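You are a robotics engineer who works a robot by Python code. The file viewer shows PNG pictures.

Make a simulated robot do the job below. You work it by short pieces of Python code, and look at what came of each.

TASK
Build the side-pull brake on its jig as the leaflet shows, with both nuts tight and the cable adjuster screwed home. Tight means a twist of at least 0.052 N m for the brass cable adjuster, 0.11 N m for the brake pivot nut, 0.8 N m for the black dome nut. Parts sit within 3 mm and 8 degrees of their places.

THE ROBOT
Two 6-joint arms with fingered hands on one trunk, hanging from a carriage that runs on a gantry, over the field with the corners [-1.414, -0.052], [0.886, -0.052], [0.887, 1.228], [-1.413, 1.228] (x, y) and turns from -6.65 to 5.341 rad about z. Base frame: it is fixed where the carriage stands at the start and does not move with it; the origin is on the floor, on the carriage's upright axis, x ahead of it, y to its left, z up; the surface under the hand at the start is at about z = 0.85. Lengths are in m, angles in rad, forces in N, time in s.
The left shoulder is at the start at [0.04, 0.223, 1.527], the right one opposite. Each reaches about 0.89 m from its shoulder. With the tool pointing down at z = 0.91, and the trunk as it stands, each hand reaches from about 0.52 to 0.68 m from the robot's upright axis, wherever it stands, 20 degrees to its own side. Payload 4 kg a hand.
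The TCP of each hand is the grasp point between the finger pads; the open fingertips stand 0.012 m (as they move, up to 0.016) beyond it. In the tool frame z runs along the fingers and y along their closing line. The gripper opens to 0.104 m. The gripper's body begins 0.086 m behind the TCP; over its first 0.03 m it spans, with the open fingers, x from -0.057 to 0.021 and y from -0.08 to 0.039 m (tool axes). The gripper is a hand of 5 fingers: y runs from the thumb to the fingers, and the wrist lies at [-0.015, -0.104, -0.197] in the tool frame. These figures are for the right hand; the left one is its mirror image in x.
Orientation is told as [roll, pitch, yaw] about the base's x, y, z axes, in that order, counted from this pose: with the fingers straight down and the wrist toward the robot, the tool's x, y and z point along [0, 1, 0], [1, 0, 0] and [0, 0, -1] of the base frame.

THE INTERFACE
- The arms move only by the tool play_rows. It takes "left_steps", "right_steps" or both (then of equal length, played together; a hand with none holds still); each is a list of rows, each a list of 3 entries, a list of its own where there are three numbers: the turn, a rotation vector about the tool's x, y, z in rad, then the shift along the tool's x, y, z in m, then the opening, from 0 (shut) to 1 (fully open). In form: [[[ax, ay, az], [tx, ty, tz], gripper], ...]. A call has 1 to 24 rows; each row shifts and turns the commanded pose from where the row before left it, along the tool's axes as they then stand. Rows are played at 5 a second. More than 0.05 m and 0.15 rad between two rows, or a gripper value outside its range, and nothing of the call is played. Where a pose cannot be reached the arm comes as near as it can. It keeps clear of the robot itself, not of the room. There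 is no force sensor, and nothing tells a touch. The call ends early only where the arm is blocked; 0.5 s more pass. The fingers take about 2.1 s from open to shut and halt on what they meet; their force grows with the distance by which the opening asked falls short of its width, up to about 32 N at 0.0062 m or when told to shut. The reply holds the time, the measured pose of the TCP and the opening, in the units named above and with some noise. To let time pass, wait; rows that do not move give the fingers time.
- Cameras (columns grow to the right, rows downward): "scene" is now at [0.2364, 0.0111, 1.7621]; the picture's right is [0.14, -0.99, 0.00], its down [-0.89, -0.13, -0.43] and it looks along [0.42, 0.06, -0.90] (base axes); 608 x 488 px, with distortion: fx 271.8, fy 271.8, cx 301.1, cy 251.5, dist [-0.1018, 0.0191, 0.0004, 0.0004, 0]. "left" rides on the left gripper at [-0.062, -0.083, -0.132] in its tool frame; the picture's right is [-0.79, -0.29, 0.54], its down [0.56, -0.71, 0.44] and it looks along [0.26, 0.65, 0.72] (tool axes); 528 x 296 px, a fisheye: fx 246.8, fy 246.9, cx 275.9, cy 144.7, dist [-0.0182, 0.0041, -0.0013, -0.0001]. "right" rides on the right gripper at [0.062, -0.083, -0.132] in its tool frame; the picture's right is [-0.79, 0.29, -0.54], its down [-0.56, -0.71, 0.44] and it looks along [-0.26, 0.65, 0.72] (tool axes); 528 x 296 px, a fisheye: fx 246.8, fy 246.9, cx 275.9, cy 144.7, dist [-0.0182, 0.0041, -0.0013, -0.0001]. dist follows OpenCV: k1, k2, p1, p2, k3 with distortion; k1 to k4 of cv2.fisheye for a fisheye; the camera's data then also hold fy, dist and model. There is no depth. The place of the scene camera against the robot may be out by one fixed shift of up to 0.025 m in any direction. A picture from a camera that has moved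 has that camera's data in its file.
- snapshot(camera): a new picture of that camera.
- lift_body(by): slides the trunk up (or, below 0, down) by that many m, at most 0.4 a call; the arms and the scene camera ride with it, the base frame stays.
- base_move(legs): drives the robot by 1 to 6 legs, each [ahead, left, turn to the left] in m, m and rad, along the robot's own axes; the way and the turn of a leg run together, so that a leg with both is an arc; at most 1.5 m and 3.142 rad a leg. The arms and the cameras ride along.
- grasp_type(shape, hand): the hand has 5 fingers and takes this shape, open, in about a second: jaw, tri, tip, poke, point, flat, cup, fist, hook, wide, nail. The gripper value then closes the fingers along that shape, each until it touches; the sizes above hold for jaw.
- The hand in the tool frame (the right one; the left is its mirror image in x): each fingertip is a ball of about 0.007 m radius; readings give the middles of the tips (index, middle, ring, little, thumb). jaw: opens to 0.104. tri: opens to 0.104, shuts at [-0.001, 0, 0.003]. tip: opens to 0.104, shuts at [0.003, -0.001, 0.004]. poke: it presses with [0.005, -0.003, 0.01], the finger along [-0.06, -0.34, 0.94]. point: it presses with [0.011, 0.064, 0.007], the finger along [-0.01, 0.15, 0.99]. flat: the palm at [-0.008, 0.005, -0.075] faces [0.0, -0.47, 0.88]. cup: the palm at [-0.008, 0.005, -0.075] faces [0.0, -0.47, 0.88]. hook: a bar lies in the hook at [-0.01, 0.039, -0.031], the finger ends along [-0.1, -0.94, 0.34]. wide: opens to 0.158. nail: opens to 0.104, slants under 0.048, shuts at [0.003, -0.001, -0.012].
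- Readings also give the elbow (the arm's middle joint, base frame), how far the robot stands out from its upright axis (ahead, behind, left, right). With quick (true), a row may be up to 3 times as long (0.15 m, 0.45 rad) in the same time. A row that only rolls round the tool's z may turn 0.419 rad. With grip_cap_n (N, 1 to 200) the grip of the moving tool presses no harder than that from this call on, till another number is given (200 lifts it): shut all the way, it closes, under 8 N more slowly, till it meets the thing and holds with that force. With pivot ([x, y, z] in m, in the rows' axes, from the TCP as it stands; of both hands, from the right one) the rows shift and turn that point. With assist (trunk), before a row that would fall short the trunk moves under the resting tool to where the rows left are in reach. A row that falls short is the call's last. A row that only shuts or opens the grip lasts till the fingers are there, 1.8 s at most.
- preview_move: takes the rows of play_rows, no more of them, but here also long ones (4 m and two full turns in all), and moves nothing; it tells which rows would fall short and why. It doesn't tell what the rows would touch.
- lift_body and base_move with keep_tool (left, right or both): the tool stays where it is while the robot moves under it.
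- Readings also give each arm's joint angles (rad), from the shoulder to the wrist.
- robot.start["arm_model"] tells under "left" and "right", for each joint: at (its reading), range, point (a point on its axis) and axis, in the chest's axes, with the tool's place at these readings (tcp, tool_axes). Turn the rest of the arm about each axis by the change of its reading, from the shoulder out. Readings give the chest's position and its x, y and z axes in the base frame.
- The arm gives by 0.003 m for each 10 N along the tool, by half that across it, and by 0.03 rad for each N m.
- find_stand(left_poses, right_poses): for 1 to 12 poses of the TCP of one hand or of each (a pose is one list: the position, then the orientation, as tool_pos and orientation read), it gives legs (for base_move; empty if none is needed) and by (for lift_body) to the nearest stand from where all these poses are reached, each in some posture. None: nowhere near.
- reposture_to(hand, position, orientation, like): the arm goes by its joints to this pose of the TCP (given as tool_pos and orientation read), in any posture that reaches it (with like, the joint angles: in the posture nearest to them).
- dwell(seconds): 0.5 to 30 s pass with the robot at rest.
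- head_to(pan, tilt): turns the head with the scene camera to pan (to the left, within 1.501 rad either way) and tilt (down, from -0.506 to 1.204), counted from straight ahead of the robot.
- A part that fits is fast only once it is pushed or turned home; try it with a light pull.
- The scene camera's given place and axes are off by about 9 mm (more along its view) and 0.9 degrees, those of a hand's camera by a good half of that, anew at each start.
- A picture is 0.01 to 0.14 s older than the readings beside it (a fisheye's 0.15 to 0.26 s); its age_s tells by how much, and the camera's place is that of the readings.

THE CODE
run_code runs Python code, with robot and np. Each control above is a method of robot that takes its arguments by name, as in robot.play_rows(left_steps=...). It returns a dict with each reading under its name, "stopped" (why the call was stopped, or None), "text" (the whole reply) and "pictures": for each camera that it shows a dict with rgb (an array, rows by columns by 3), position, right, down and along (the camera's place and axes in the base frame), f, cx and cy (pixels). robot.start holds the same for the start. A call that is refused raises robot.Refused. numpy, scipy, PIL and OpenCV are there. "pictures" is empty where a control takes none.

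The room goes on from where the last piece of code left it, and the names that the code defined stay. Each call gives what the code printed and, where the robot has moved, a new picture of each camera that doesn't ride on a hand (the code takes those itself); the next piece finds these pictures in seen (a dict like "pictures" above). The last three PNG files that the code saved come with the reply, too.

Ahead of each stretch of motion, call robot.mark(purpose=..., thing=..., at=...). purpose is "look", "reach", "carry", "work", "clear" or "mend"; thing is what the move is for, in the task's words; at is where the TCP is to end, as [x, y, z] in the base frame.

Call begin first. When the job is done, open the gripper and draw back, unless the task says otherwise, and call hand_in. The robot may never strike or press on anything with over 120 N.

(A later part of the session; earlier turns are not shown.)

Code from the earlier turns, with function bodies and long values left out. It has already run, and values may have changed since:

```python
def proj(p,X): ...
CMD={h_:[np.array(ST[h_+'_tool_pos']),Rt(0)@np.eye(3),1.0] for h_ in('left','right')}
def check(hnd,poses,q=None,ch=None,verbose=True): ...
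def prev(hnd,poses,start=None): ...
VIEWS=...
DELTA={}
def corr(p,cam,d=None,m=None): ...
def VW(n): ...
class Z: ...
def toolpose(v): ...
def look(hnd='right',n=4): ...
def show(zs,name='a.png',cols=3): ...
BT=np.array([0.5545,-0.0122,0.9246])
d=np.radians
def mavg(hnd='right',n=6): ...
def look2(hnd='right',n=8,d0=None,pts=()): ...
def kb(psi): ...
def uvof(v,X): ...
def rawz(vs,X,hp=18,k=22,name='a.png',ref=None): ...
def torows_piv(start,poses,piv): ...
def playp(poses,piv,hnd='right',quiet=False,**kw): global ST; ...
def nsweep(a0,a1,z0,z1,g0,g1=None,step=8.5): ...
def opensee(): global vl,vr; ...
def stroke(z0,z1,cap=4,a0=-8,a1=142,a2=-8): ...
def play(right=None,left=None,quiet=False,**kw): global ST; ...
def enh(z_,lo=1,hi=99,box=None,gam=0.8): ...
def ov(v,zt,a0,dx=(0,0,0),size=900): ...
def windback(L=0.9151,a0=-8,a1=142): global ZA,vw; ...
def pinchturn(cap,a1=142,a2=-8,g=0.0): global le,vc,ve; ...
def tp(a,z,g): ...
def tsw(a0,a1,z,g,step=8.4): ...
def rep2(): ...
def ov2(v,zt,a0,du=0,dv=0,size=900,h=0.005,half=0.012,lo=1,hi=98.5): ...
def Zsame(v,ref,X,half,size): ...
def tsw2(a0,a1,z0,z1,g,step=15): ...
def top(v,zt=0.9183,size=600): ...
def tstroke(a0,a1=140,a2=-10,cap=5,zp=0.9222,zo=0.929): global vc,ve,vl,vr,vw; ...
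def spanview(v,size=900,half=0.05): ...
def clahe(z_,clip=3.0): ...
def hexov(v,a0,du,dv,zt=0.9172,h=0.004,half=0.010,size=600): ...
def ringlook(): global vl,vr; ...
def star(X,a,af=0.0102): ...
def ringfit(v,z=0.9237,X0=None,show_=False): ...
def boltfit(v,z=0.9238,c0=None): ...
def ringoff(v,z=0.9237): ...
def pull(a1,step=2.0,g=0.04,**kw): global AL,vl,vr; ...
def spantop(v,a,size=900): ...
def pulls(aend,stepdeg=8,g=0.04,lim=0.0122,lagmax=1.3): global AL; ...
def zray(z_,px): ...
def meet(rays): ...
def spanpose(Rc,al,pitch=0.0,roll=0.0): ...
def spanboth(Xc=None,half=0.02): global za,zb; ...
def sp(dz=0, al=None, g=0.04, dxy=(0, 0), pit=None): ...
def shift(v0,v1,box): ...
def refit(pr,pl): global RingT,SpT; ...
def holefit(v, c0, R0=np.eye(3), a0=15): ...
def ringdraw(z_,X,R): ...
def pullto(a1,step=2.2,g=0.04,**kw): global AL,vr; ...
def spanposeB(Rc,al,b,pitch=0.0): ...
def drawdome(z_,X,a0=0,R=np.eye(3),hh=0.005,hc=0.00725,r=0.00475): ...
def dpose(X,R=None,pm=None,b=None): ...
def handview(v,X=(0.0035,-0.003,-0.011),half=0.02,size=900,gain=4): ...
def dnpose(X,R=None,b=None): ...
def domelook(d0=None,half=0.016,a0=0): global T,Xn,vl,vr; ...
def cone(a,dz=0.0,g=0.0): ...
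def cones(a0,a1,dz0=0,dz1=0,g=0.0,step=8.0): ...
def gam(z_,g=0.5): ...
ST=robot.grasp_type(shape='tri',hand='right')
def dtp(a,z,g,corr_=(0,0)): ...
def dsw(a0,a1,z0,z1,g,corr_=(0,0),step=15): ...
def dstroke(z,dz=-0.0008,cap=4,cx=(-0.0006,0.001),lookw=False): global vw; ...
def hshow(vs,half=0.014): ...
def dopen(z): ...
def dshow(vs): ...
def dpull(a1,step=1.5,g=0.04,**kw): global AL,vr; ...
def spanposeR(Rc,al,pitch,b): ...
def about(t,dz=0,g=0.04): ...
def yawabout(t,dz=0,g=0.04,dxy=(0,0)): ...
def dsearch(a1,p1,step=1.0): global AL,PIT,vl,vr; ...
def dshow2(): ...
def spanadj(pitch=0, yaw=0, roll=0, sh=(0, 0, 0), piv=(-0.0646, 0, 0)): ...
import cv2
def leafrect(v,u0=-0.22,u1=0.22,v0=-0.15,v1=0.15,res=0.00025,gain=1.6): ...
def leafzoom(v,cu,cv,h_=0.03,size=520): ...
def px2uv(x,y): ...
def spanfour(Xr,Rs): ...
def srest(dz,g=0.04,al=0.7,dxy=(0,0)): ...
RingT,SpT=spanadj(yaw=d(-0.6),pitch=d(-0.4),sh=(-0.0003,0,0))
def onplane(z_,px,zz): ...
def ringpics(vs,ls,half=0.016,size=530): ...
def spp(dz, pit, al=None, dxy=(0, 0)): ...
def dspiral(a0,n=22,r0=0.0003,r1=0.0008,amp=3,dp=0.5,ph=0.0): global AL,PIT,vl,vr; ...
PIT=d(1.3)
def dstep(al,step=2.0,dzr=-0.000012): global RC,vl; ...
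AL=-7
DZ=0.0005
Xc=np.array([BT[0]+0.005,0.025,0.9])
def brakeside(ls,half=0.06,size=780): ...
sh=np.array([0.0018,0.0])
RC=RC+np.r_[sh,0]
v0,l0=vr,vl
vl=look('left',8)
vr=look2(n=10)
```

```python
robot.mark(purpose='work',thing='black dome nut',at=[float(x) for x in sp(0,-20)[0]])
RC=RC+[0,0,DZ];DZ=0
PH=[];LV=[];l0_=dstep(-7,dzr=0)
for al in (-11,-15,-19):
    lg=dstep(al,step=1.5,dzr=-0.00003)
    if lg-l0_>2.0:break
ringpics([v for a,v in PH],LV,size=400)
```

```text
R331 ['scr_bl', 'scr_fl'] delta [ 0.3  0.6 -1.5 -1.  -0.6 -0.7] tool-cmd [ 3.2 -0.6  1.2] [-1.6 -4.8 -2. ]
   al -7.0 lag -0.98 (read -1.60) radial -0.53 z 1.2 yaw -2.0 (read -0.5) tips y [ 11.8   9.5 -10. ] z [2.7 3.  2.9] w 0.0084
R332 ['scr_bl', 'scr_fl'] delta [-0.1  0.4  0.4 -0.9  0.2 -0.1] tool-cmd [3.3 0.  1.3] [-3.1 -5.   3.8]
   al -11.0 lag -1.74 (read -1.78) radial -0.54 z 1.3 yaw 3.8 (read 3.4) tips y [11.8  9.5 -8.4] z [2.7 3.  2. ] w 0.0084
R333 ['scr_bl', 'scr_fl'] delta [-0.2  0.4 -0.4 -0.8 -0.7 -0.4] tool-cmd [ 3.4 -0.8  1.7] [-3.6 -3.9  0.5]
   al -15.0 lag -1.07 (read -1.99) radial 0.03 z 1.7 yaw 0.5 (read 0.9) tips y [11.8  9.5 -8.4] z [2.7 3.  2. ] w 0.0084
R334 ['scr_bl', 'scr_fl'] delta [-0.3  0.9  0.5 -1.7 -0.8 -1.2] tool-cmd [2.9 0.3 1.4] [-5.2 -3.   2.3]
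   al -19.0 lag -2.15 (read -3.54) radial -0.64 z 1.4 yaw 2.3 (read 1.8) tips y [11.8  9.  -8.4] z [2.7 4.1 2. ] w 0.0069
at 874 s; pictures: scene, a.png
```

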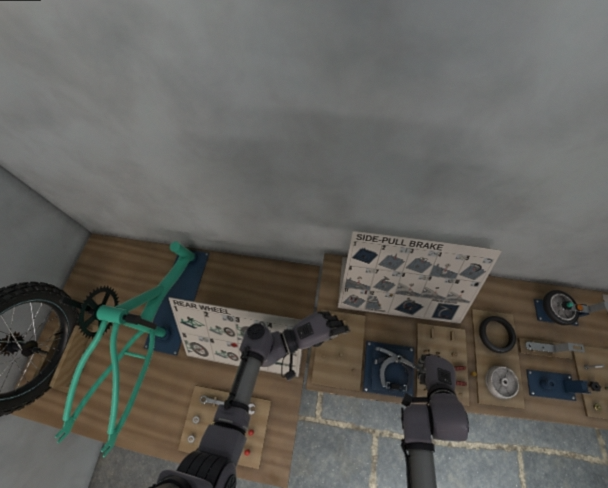

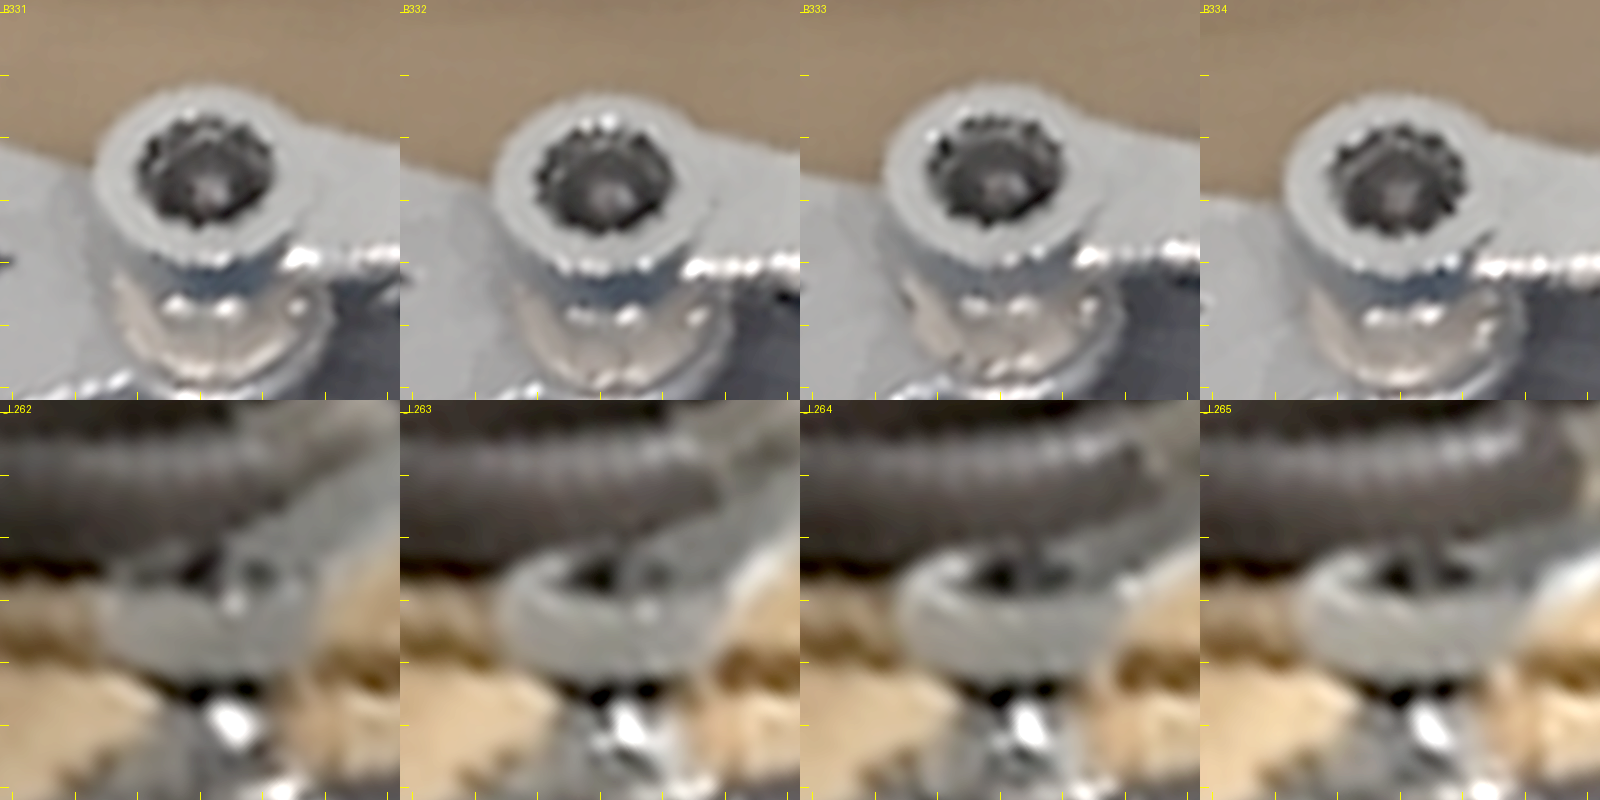

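```python
for al in (-24,-28,-32,-36,-40):
    print(al,check('right',[sp(0,a_) for a_ in np.linspace(AL,al,6)],verbose=False)[:3])
print(prev('right',[sp(0,a_) for a_ in np.linspace(AL,-36,12)]))
```

```text
-24 (np.float64(1.96423730475607e-08), np.float64(0.19166984416456853), np.float64(0.028339947562047052))
-28 (np.float64(9.513515562029283e-08), np.float64(0.1667983946200085), np.float64(0.05097450353827232))
-32 (np.float64(4.3832721364863987e-07), np.float64(0.1425145881292148), np.float64(0.07355924585687307))
-36 (np.float64(1.443443048296106e-06), np.float64(0.11834741893513968), np.float64(0.09607841532474232))
-40 (np.float64(3.4502298654091777e-06), np.float64(0.09416897771474217), np.float64(0.11851579164828269))
every row is in reach
at 874 s; pictures: scene
```

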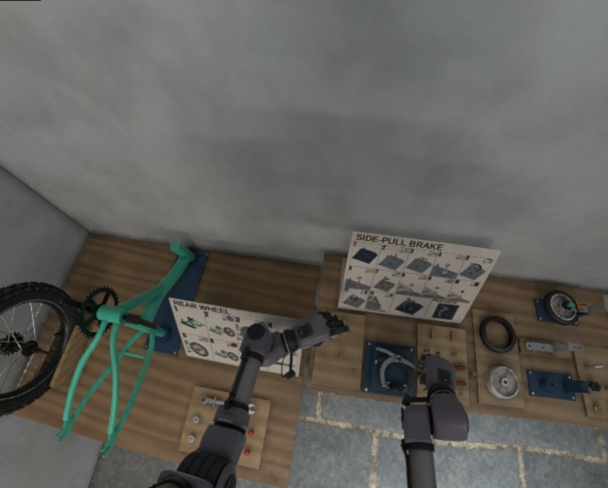

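```python
PH=[];LV=[]
def rawlag():
    pp,RR=toolpose(vr);m=mavg(n=4)[0];e=((pp-CMD['right'][0])*1000+m)/2;t=np.array([-np.sin(d(AL)),np.cos(d(AL))]);return -(e[:2]-[3.5,-0.1])@t,e
for al in (-23,-27,-31,-35):
    lg=dstep(al,step=1.5,dzr=0);r_=rawlag();print('     raw',r_)
    if r_[0]>1.6:break
ringpics([v for a,v in PH],LV,size=400)
```

```text
R335 ['scr_bl', 'scr_fl'] delta [-0.8  0.4  0.1 -0.9 -1.7 -0.5] tool-cmd [ 2.3 -1.4  1.7] [-7.2 -3.8  6.6]
   al -23.0 lag -0.46 (read -2.46) radial -0.37 z 1.7 yaw 6.6 (read 6.5) tips y [10.9  9.  -8.4] z [4.9 4.1 2. ] w 0.0067
     raw (np.float64(0.7011001558029509), array([ 2.7406, -0.5393,  1.9071]))
R336 ['scr_bl', 'scr_fl'] delta [-0.2  0.6  2.  -1.  -0.1 -1.3] tool-cmd [ 1.9 -0.7  2.2] [-6.4 -2.5  6.5]
   al -27.0 lag -0.97 (read -1.67) radial -0.95 z 2.2 yaw 6.5 (read 4.4) tips y [10.9  9.  -8.4] z [4.9 4.1 2. ] w 0.007
     raw (np.float64(0.9602738005053791), array([ 2.3541, -0.5939,  2.764 ]))
R337 ['scr_bl', 'scr_fl', 'scr_fr'] delta [ 0.4  1.4  5.6 -2.1 -0.2 -0.6] tool-cmd [ 1.6 -2.7  2.2] [-8.4 -0.8 12.1]
   al -31.0 lag 0.90 (read -0.67) radial -0.29 z 2.2 yaw 12.1 (read 6.4) tips y [10.9  9.  -8.4] z [4.9 4.1 2. ] w 0.007
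     raw (np.float64(2.3962576962211526), array([ 2.5373, -2.3171,  2.4239]))
at 876 s; pictures: scene, a.png
```

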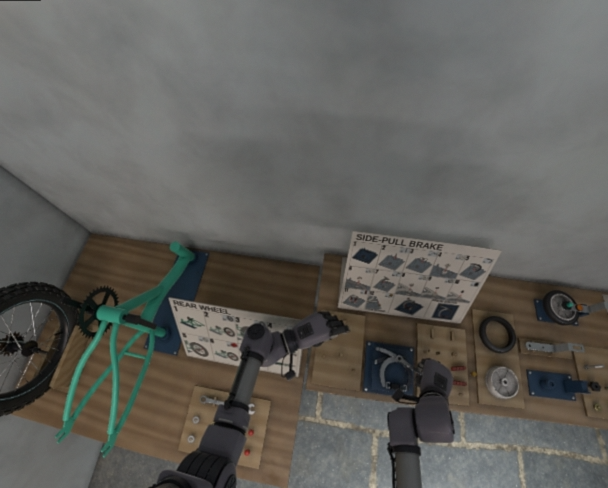

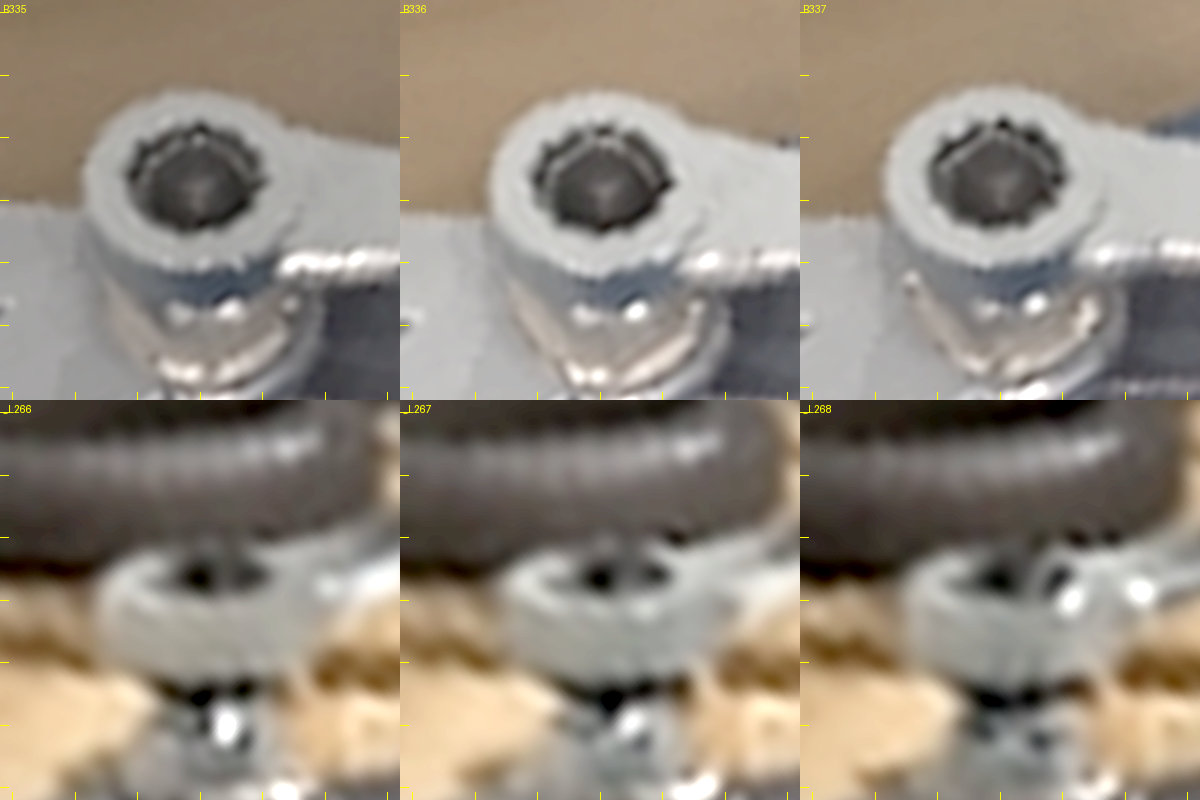

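```python
def rawcrop(v,box=None):
    cam,p=VIEWS[v];im=np.array(p['rgb']).astype(np.float32).mean(2);return im
pp,RR=toolpose(vr);cam,p=VIEWS[vr];q=corr(p,cam,DELTA[vr])
pts={'idx':[0.006,0.018,-0.006],'thumb':[0.0,-0.02,-0.008],'handle':[0.02,0.003,0.004],'ring':RingT}
uv={k:np.array(proj(q,(pp+RR@np.array(x))[None])).ravel() for k,x in pts.items()};print(uv)
def shiftof(v,ref,c,r=11):
    a=rawcrop(ref);b=rawcrop(v);x,y=int(round(c[0])),int(round(c[1]));S=8
    A=cv2.resize(np.log(a[y-r:y+r,x-r:x+r]+8),None,fx=S,fy=S,interpolation=cv2.INTER_CUBIC);B=cv2.resize(np.log(b[y-r-8:y+r+8,x-r-8:x+r+8]+8),None,fx=S,fy=S,interpolation=cv2.INTER_CUBIC)
    m=cv2.matchTemplate(B,A,cv2.TM_CCOEFF_NORMED);_,mx,_,loc_=cv2.minMaxLoc(m);return (np.array(loc_)/S-8).round(1),round(mx,2)
for v in ['R%d'%i for i in range(319,338)]:
    print(v,'al %.0f'%(np.degrees(np.arctan2(VIEWS[v][1]['cmd'][1][1,0],VIEWS[v][1]['cmd'][1][0,0]))-7),shiftof(v,'R319',uv['idx']),shiftof(v,'R319',uv['thumb']),shiftof(v,'R319',uv['ring'],13))
show([gam(handview(v,[0.0,0,0.003],0.03,530,1.0),0.7) for v in ('R319','R322','R324','R331','R334','R337')],cols=3)
```

```text
{'idx': array([283.9243, 165.9782]), 'thumb': array([276.5211, 217.3061]), 'handle': array([253.0598, 177.4237]), 'ring': array([198.7217, 133.8229])}
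R319 al 58 (array([0., 0.]), 1.0) (array([0., 0.]), 1.0) (array([0., 0.]), 1.0)
R320 al 52 (array([0., 0.]), 1.0) (array([0., 0.]), 1.0) (array([-0.6,  0.5]), 0.94)
R321 al 46 (array([-0.2,  0.4]), 0.99) (array([-0.1,  0.1]), 0.99) (array([-1.8,  1.1]), 0.94)
R322 al 40 (array([-0.1,  0.4]), 0.99) (array([-0.1, -0.1]), 0.99) (array([-1.6,  0.9]), 0.92)
R323 al 30 (array([-0.1,  0.2]), 0.98) (array([ 0.1, -0.6]), 0.98) (array([-3.6,  2.6]), 0.89)
R324 al 20 (array([0., 0.]), 0.98) (array([ 0.8, -1.2]), 0.96) (array([-5. ,  3.6]), 0.88)
R325 al 10 (array([0., 0.]), 0.97) (array([ 1. , -1.6]), 0.95) (array([-4.5,  3.1]), 0.88)
R326 al 0 (array([-0.1,  0.4]), 0.96) (array([ 0.1, -0.1]), 0.93) (array([-4. ,  2.5]), 0.86)
R327 al 0 (array([-0.1,  0.5]), 0.95) (array([-0.4,  0.1]), 0.93) (array([-5.1,  3.8]), 0.85)
R328 al -7 (array([0.1, 0.5]), 0.95) (array([-0.2, -0.4]), 0.91) (array([-4.1,  1.8]), 0.86)
R329 al -7 (array([0.1, 0.5]), 0.95) (array([0.1, 0.1]), 0.93) (array([-3.4,  2.6]), 0.86)
R330 al -7 (array([0.1, 0.6]), 0.95) (array([0.1, 0.6]), 0.93) (array([-3.6,  3.6]), 0.85)
R331 al -7 (array([0.1, 0.6]), 0.95) (array([0.1, 0.6]), 0.93) (array([-3.6,  3.6]), 0.85)
R332 al -11 (array([0.1, 0.6]), 0.95) (array([0.2, 0.6]), 0.92) (array([-3.2,  3.8]), 0.85)
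R333 al -15 (array([0.1, 0.6]), 0.95) (array([0.2, 0.5]), 0.93) (array([-3.5,  3.6]), 0.83)
R334 al -19 (array([0.2, 0.5]), 0.96) (array([-0.5, -0.9]), 0.92) (array([-3.5,  2.8]), 0.83)
R335 al -23 (array([0.2, 0.6]), 0.96) (array([-0.4, -0.8]), 0.9) (array([-4.4,  4.4]), 0.82)
R336 al -27 (array([0., 1.]), 0.95) (array([ 0.5, -0.6]), 0.89) (array([-4.1,  4.2]), 0.83)
R337 al -31 (array([0.1, 1. ]), 0.94) (array([ 0.6, -0.8]), 0.9) (array([-4.6,  5.2]), 0.82)
at 876 s; pictures: a.png
```

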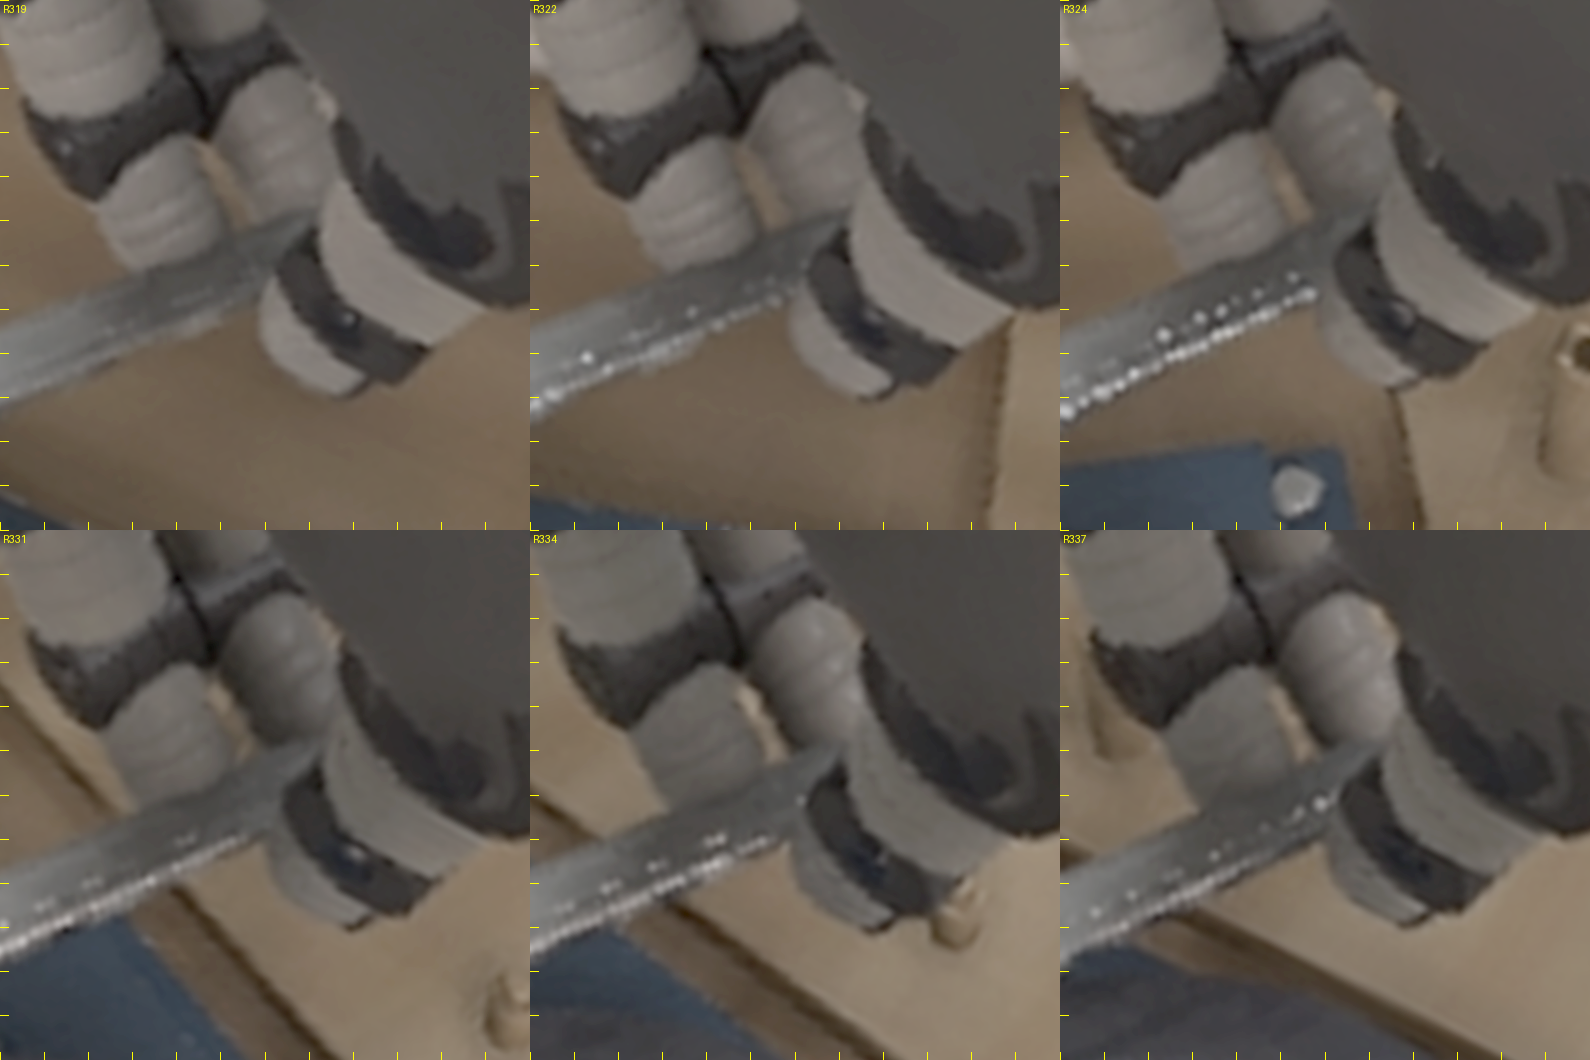

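```python
play(right=[sp(0,-32),sp(0,-32),sp(0,-32),sp(0,-32)],quiet=True);AL=-32
vr=look2(n=10);print(rawlag())
robot.mark(purpose='clear',thing='black dome nut',at=[float(x) for x in sp(0.03,-16)[0]])
play(right=[sp(0,a_) for a_ in (-29,-26,-23,-20,-18,-16,-16,-16)],quiet=True);AL=-16
v0,l0=vr,vl;vl=look('left',8);vr=look2(n=10);print(rawlag())
show([gam(Z(vr,BT+[0,0,0.002],0.016,'side',780),0.7),enh(Zsame(vl,'L140',BT+[0,0,0.002],0.016,780),0.5,99.5)]+[gam(Zsame(v,'L140',Xc,0.06,780),0.7) for v in ('L250',vl)],cols=2)
print(ST['right_fingertips'],ST['right_width'])
```

```text
R338 ['scr_bl', 'scr_fl', 'scr_fr'] delta [-0.7  0.5  1.  -0.7 -2.2 -0.7] tool-cmd [ 2.2 -2.5  2.2] [-5.6  0.9  3.6]
(np.float64(1.5678720347087096), array([ 2.4892, -1.3172,  2.4901]))
R339 ['scr_bl', 'scr_fl'] delta [-0.9  0.5 -0.5 -1.1 -1.9 -0.1] tool-cmd [ 3.  -0.8  3. ] [-5.3 -4.   1.7]
(np.float64(-0.3164051533506392), array([3.6447, 0.1877, 2.9647]))
[[0.0066, 0.0109, 0.0049], [-0.0103, 0.0075, 0.003], [-0.0271, -0.0043, -0.0654], [-0.0431, -0.0073, -0.0703], [0.0, -0.01, 0.0025]] 0.008
at 879 s; pictures: scene, a.png
```

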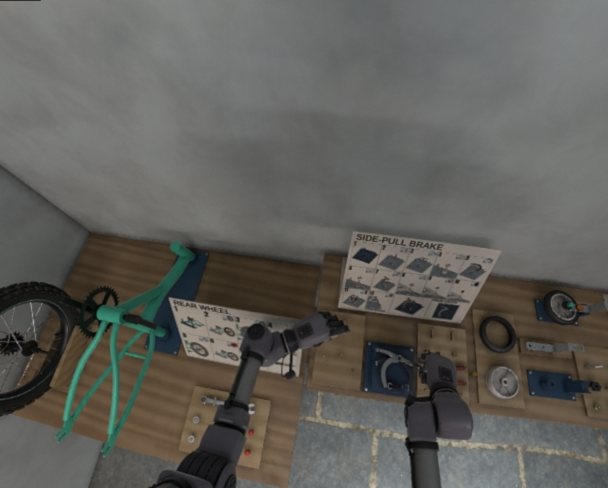

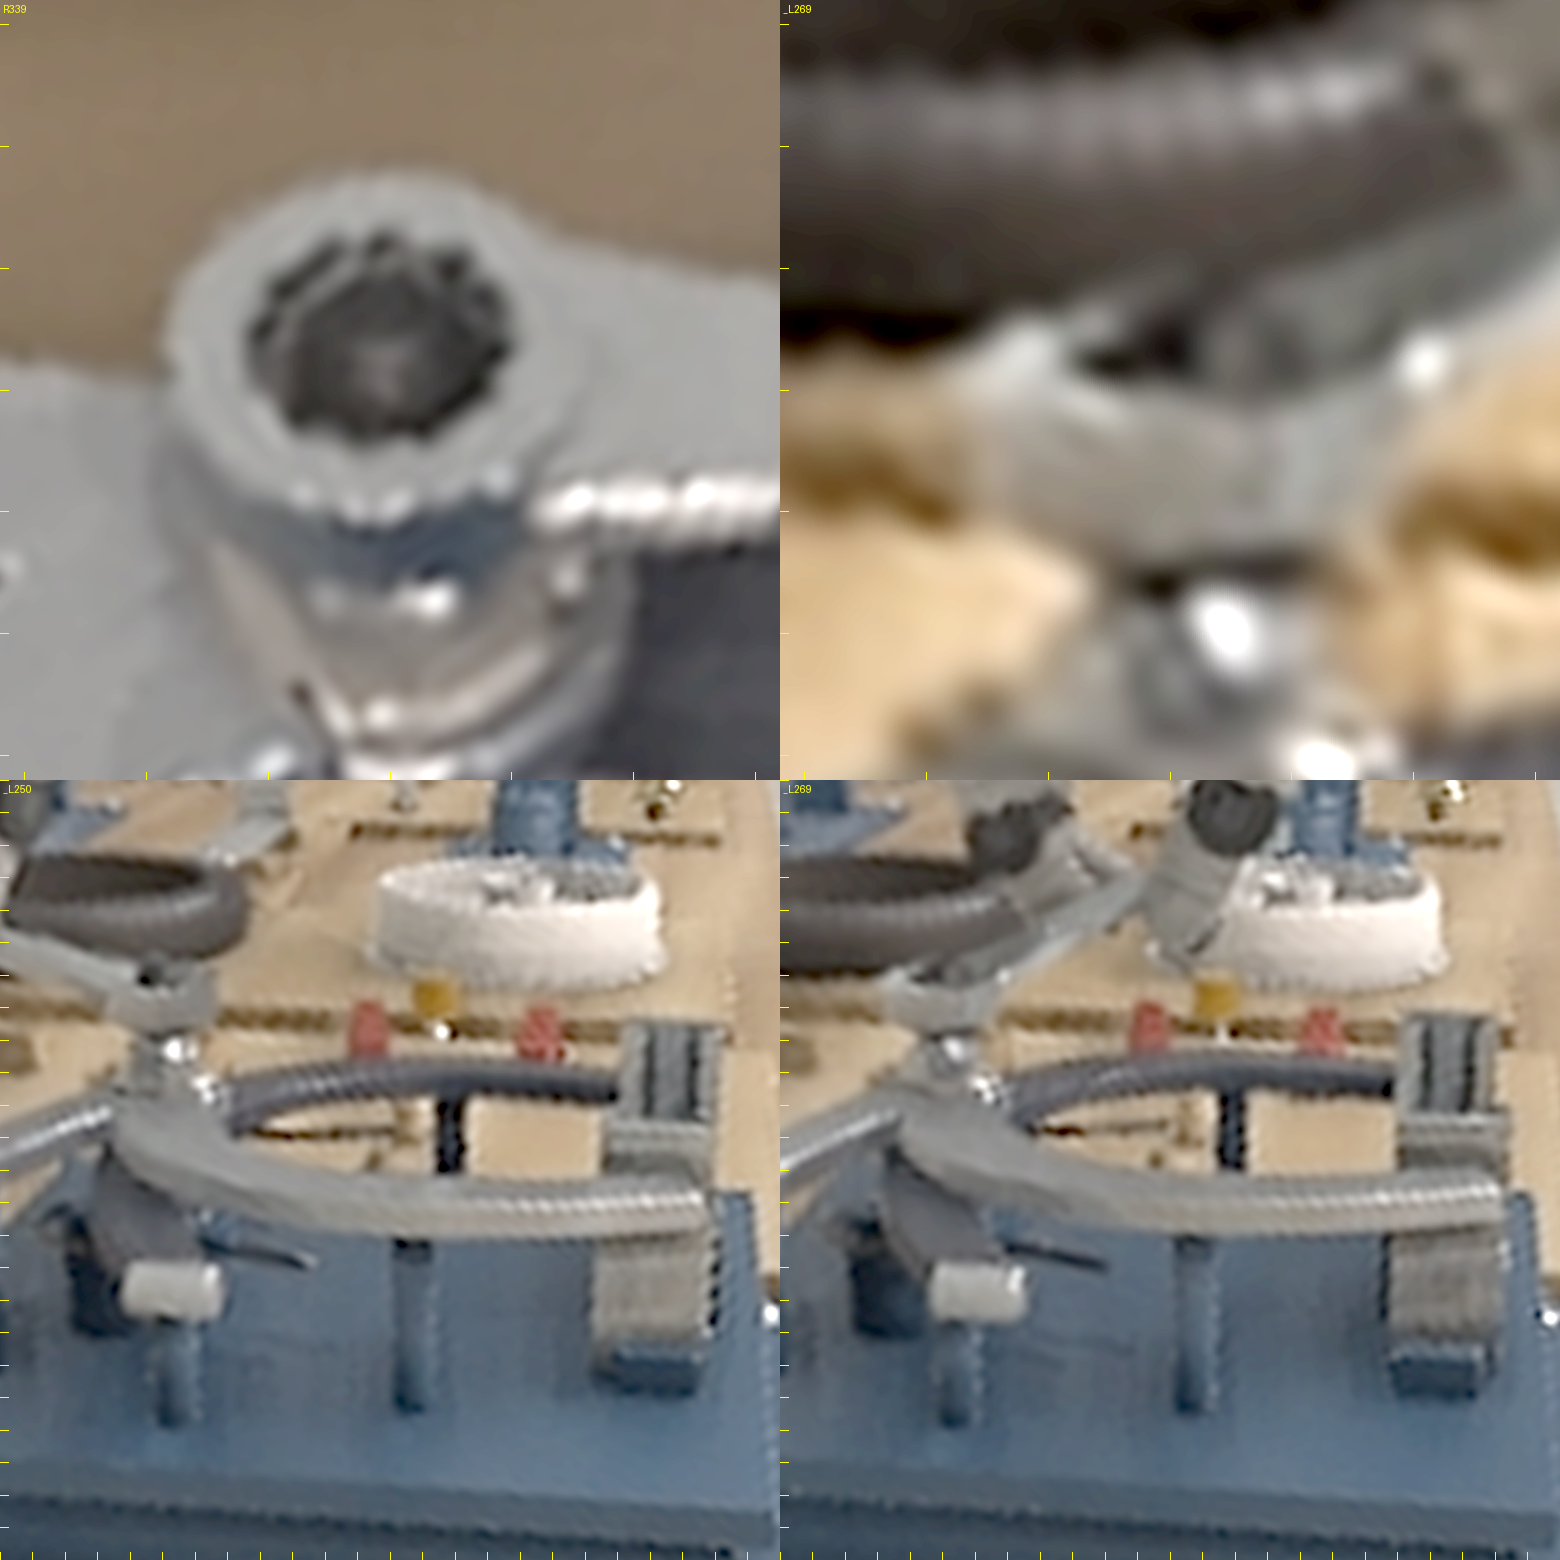

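```python
robot.mark(purpose='mend',thing='side-pull brake',at=[float(x) for x in sp(0,-26)[0]])
XLV=np.array([0.617,0.009,0.903])
def lever(v,ref='L250'):
    # sideways shift (mm) of the dark arm's lever end in the left picture
    a=Zsame(ref,'L140',XLV,0.02,400);b=Zsame(v,'L140',XLV,0.02,400)
    A=np.array(a.im if hasattr(a,'im') else a.img).astype(np.float32).mean(2);B=np.array(b.im if hasattr(b,'im') else b.img).astype(np.float32).mean(2)
    return A,B
z_=Zsame('L250','L140',XLV,0.02,400);print([k for k in vars(z_)])
show([Zsame(v,'L140',XLV,0.02,260) for v in ['L%d'%i for i in (235,250,251,252,253,254,255,256,257,261,262,263,264,265,266,267,268,269)]],cols=6)
```

```text
['p', 'X', 'half', 'size', 'U', 'V', 'res', 'name', 'im', 'd']
at 879 s; pictures: a.png
```

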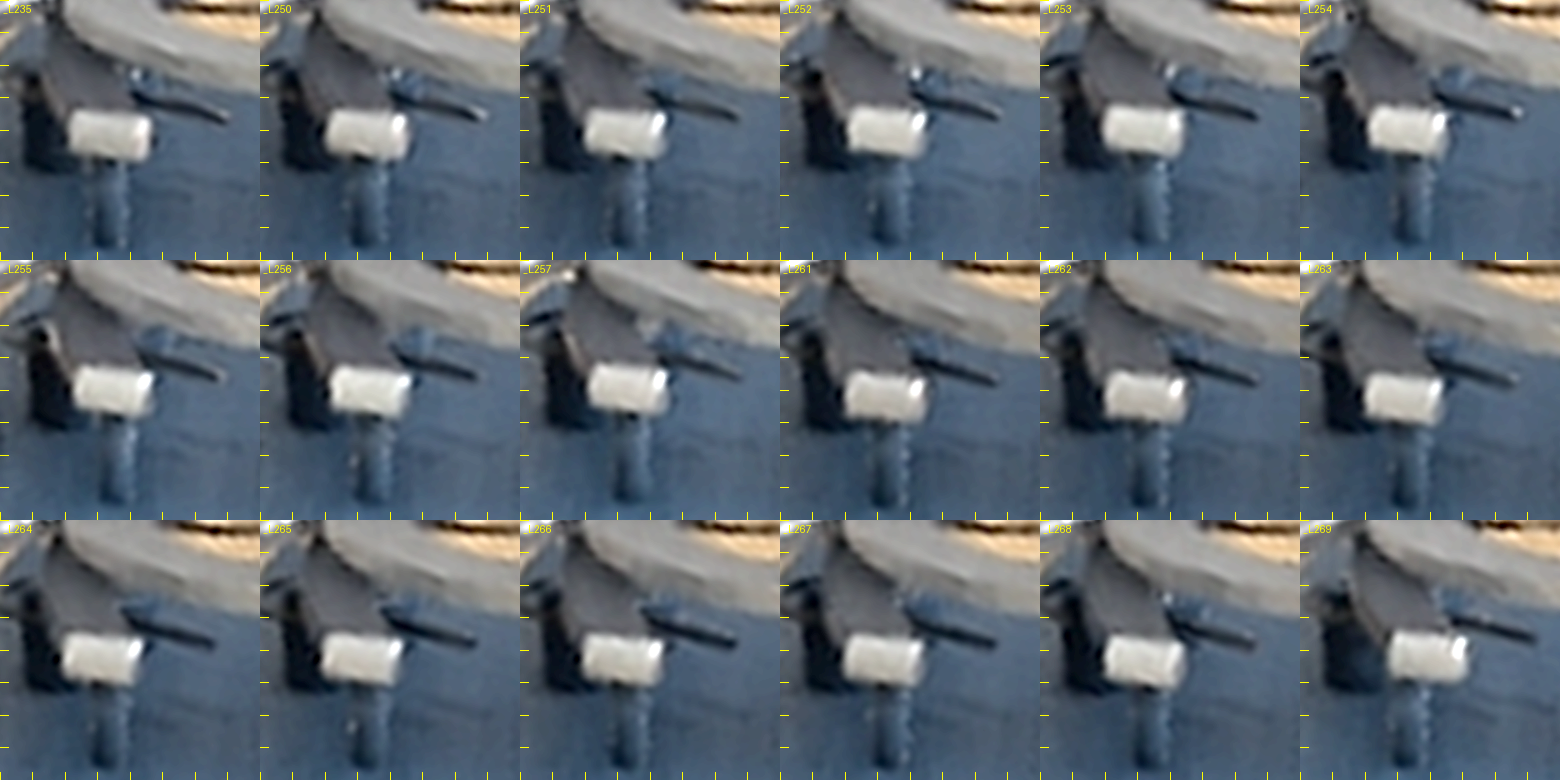

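```python
def lever(v,ref='L250'):
    A=np.array(Zsame(ref,'L140',XLV,0.02,400).im).astype(np.float32).mean(2);B=np.array(Zsame(v,'L140',XLV,0.02,400).im).astype(np.float32).mean(2)
    m=cv2.matchTemplate(B,A[160:255,85:245],cv2.TM_CCOEFF_NORMED);_,mx,_,l_=cv2.minMaxLoc(m);return (l_[0]-85)/10,-(l_[1]-160)/10
print([lever('L%d'%i) for i in (235,261,265,268,269)])
PH=[];LV=[]
for al in (-18,-20,-22,-24,-26,-28):
    dstep(al,step=1.0,dzr=0);lv=lever(vl);print('     lever',lv,'raw',rawlag()[0])
    if lv[0]<0.2:break
ringpics([v for a,v in PH],LV,size=265)
```

```text
[(0.3, -0.2), (-0.3, -0.5), (-0.9, -0.7), (-0.5, -1.2), (3.2, -0.4)]
R340 ['scr_bl', 'scr_fl'] delta [ 0.1  0.2 -0.1 -0.3  0.  -0.4] tool-cmd [3.6 0.2 2.3] [-3.6 -5.4  4.9]
   al -18.0 lag -2.22 (read -2.27) radial 0.01 z 2.3 yaw 4.9 (read 5.0) tips y [ 10.9   7.5 -10. ] z [4.9 3.  2.5] w 0.008
     lever (2.9, -0.5) raw -0.3290709209991391
R341 ['scr_bl', 'scr_fl'] delta [ 0.3  0.4  0.9 -0.5  0.4 -1.3] tool-cmd [2.8 0.5 2.1] [-1.1 -5.2  3.3]
   al -20.0 lag -2.31 (read -2.12) radial -0.73 z 2.1 yaw 3.3 (read 2.3) tips y [ 10.9   7.5 -10. ] z [4.9 3.  2.5] w 0.008
     lever (3.2, -0.5) raw -0.20813261002916755
R342 ['scr_bl', 'scr_fl'] delta [-0.2  0.6  0.9 -1.1 -0.6 -1.4] tool-cmd [2.6 0.5 2.6] [-3.  -5.6  5.4]
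   al -22.0 lag -2.36 (read -3.39) radial -0.85 z 2.6 yaw 5.4 (read 4.5) tips y [ 10.9   7.5 -10. ] z [4.9 3.  2.5] w 0.0079
     lever (2.9, -0.6) raw -0.7625346477774726
R343 ['scr_bl', 'scr_fl'] delta [-0.3  0.2  0.3 -0.1 -1.4 -1.5] tool-cmd [ 2.7 -1.   3. ] [-3.3 -3.5  6.2]
   al -24.0 lag -1.08 (read -2.45) radial -0.14 z 3.0 yaw 6.2 (read 5.9) tips y [ 10.9   8.9 -10. ] z [4.9 3.6 2.5] w 0.0079
     lever (2.4, -0.7) raw 0.4543834341361861
R344 ['scr_bl', 'scr_fl'] delta [ 0.2  0.6  0.4 -1.1 -0.  -1.1] tool-cmd [ 2.7 -1.1  2.3] [-4.1 -3.3  6.9]
   al -26.0 lag -1.03 (read -1.56) radial -0.06 z 2.3 yaw 6.9 (read 6.6) tips y [ 10.9   8.9 -10. ] z [4.9 3.6 2.5] w 0.0078
     lever (1.7, -0.9) raw 0.9858104834579181
R345 ['scr_bl', 'scr_fl', 'scr_fr'] delta [-0.5  0.8  0.5 -1.6 -1.2 -0.2] tool-cmd [ 3.  -1.6  1.5] [-4.2 -2.8  3.4]
   al -28.0 lag -0.77 (read -2.75) radial 0.44 z 1.5 yaw 3.4 (read 2.9) tips y [ 10.9   8.9 -10. ] z [4.9 3.6 2.5] w 0.0078
     lever (0.4, -1.0) raw 0.5206950404782612
at 884 s; pictures: scene, a.png
```

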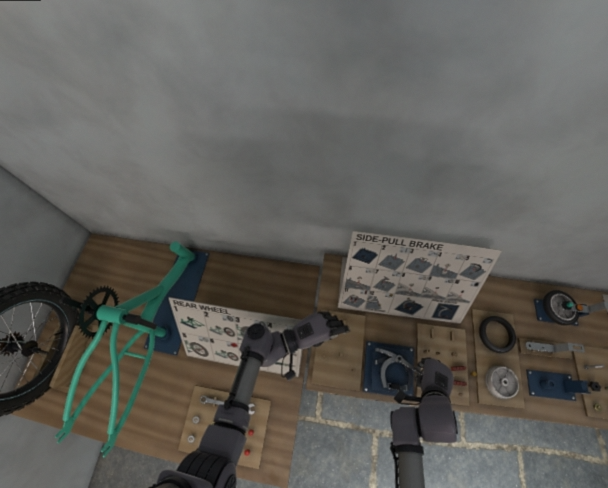

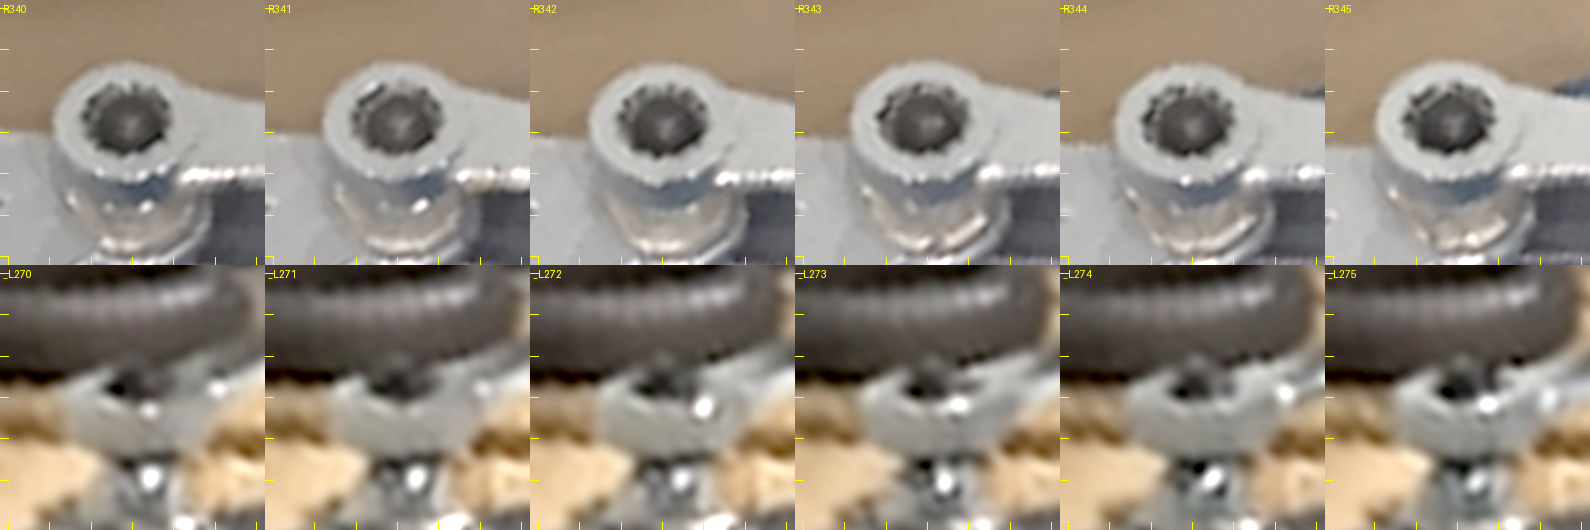

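```python
robot.mark(purpose='work',thing='black dome nut',at=[float(x) for x in sp(0,-43)[0]])
print(prev('right',[sp(0,a_) for a_ in np.linspace(AL,-46,12)]),check('right',[sp(0,a_) for a_ in np.linspace(AL,-46,12)],verbose=False))
PH=[];LV=[];vref=vr
for al in (-31,-34,-37):
    dstep(al,step=1.0,dzr=0);r_=rawlag();print('     lever',lever(vl),'raw',r_,shiftof(vr,vref,uv['thumb']),shiftof(vr,vref,uv['ring']+[-4,4],13))
    if r_[0]>3.4:break
ringpics([v for a,v in PH],LV,size=500)
```

```text
every row is in reach (np.float64(1.0255068429054565e-07), np.float64(0.05581275384734413), np.float64(0.04370431535779706), array([-0.5229, -0.1342,  1.6859, -0.8088, -0.7243,  1.0709]))
R346 ['scr_bl', 'scr_fl', 'scr_fr'] delta [ 0.2  1.1  3.2 -1.6 -0.8 -1. ] tool-cmd [ 2.3 -1.5  1.8] [-7.6 -0.8  4. ]
   al -31.0 lag -0.50 (read -2.19) radial -0.26 z 1.8 yaw 4.0 (read 0.9) tips y [10.9  8.9 -9.3] z [4.9 3.6 2.4] w 0.0077
     lever (-0.6, -1.3) raw (np.float64(0.9328543941795328), array([ 3.0957, -0.9453,  2.2951])) (array([-0.5, -0.6]), 0.97) (array([-0.8,  0.2]), 0.96)
R347 ['scr_bl', 'scr_fl', 'scr_fr'] delta [-0.5  1.   1.3 -1.6 -1.7 -0. ] tool-cmd [ 2.2 -2.2  2.7] [-9.7 -4.5  1.4]
   al -34.0 lag 0.17 (read -2.34) radial 0.06 z 2.7 yaw 1.4 (read 0.1) tips y [10.9  8.5 -9.3] z [4.9 3.9 2.4] w 0.0077
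     lever (-0.5, -1.3) raw (np.float64(1.1897792105346718), array([ 3.061 , -1.239 ,  2.6113])) (array([-0.5, -0.8]), 0.97) (array([-2.1,  1.9]), 0.94)
R348 ['scr_bl', 'scr_fl', 'scr_fr'] delta [-0.5  0.8  2.6 -1.5 -1.3 -0.2] tool-cmd [ 2.  -3.1  2.6] [-6.9  2.7  5.9]
   al -37.0 lag 1.04 (read -1.18) radial 0.44 z 2.6 yaw 5.9 (read 3.3) tips y [10.9  8.5 -9.3] z [4.9 3.9 2.4] w 0.0077
     lever (-0.7, -1.4) raw (np.float64(2.1891227133798936), array([ 2.7645, -2.2868,  2.6869])) (array([-0.5, -0.8]), 0.97) (array([-2.2,  2. ]), 0.94)
at 887 s; pictures: scene, a.png
```

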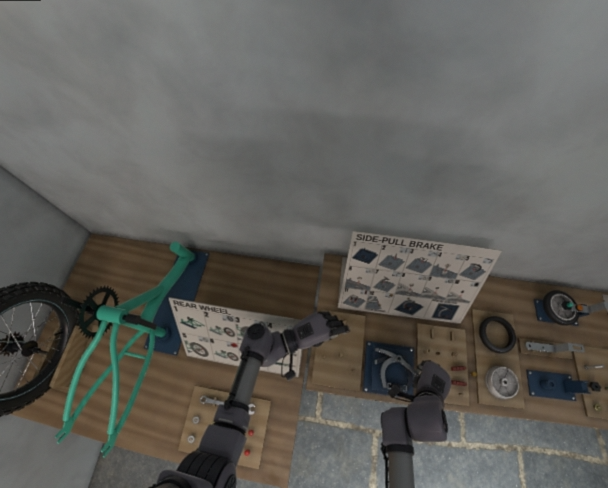

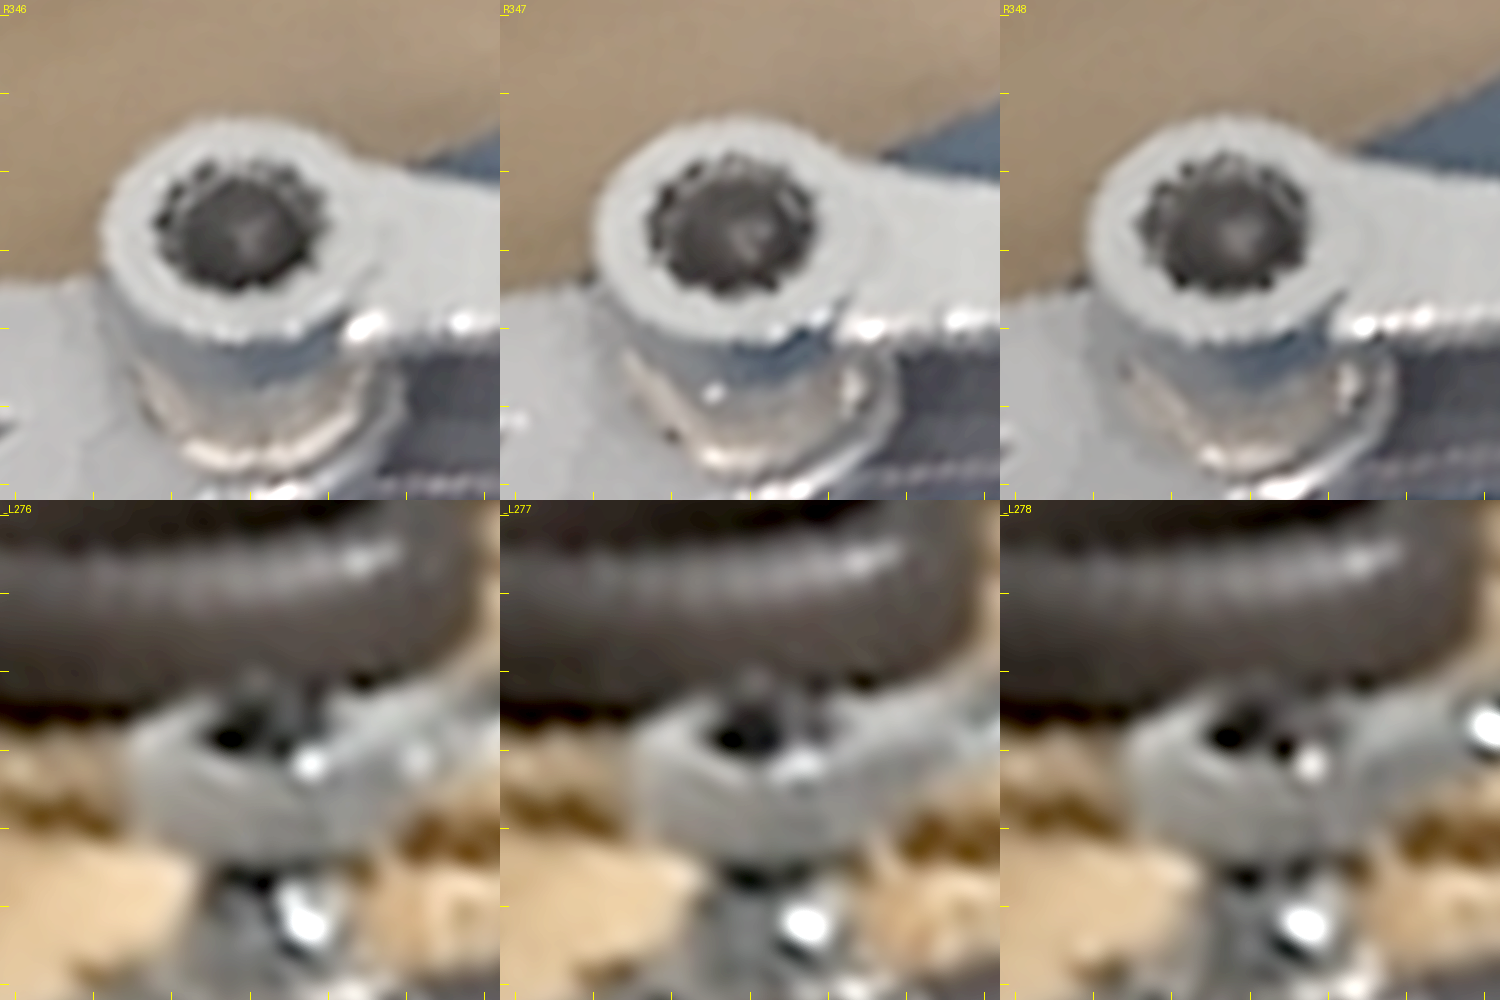

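```python
PH=[];LV=[]
for al in (-40,-43,-46):
    dstep(al,step=1.0,dzr=0);r_=rawlag();print('     lever',lever(vl),'raw',r_,shiftof(vr,vref,uv['thumb']),shiftof(vr,vref,uv['ring']+[-4,4],13))
    if r_[0]>3.6:break
ringpics([v for a,v in PH],LV,size=500)
```

```text
R349 ['scr_bl'] delta [ 0.8  0.6 -0.3 -1.3  1.2 -0.9] tool-cmd [ 2. -2.  2.] [-8.5 -3.5  3.2]
   al -40.0 lag 0.14 (read 0.29) radial -0.25 z 2.0 yaw 3.2 (read 3.5) tips y [10.9  8.5 -9.3] z [4.9 3.9 2.4] w 0.0077
     lever (-0.5, -1.5) raw (np.float64(2.453782836272987), array([ 2.7119, -2.6419,  2.4185])) (array([-0.4, -1. ]), 0.98) (array([-2.6,  2.5]), 0.94)
R350 ['scr_bl'] delta [ 0.5  0.2 -0.1 -0.3  0.8 -0.5] tool-cmd [ 2.3 -1.5  3.2] [-12.4   3.    8. ]
   al -43.0 lag -0.36 (read -0.02) radial -0.38 z 3.2 yaw 8.0 (read 8.0) tips y [10.9  8.5 -9.3] z [4.9 3.9 2.4] w 0.0077
     lever (-0.7, -1.7) raw (np.float64(2.022548962551201), array([ 2.461 , -1.8966,  3.4476])) (array([-0.2, -0.9]), 0.98) (array([-2.4,  2.6]), 0.92)
R351 ['scr_bl'] delta [-0.   0.4 -0.2 -0.9 -0.  -0.1] tool-cmd [ 1.8 -2.8  1.9] [-9.   2.5  7.9]
   al -46.0 lag 0.93 (read 0.21) radial 0.17 z 1.9 yaw 7.9 (read 8.2) tips y [11.   9.2 -9.3] z [3.2 3.1 2.4] w 0.0077
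     lever (-0.8, -1.6) raw (np.float64(2.753874086491861), array([ 2.2548, -2.7749,  1.9417])) (array([-0.2, -0.9]), 0.98) (array([-2.9,  2.9]), 0.91)
at 890 s; pictures: scene, a.png
```

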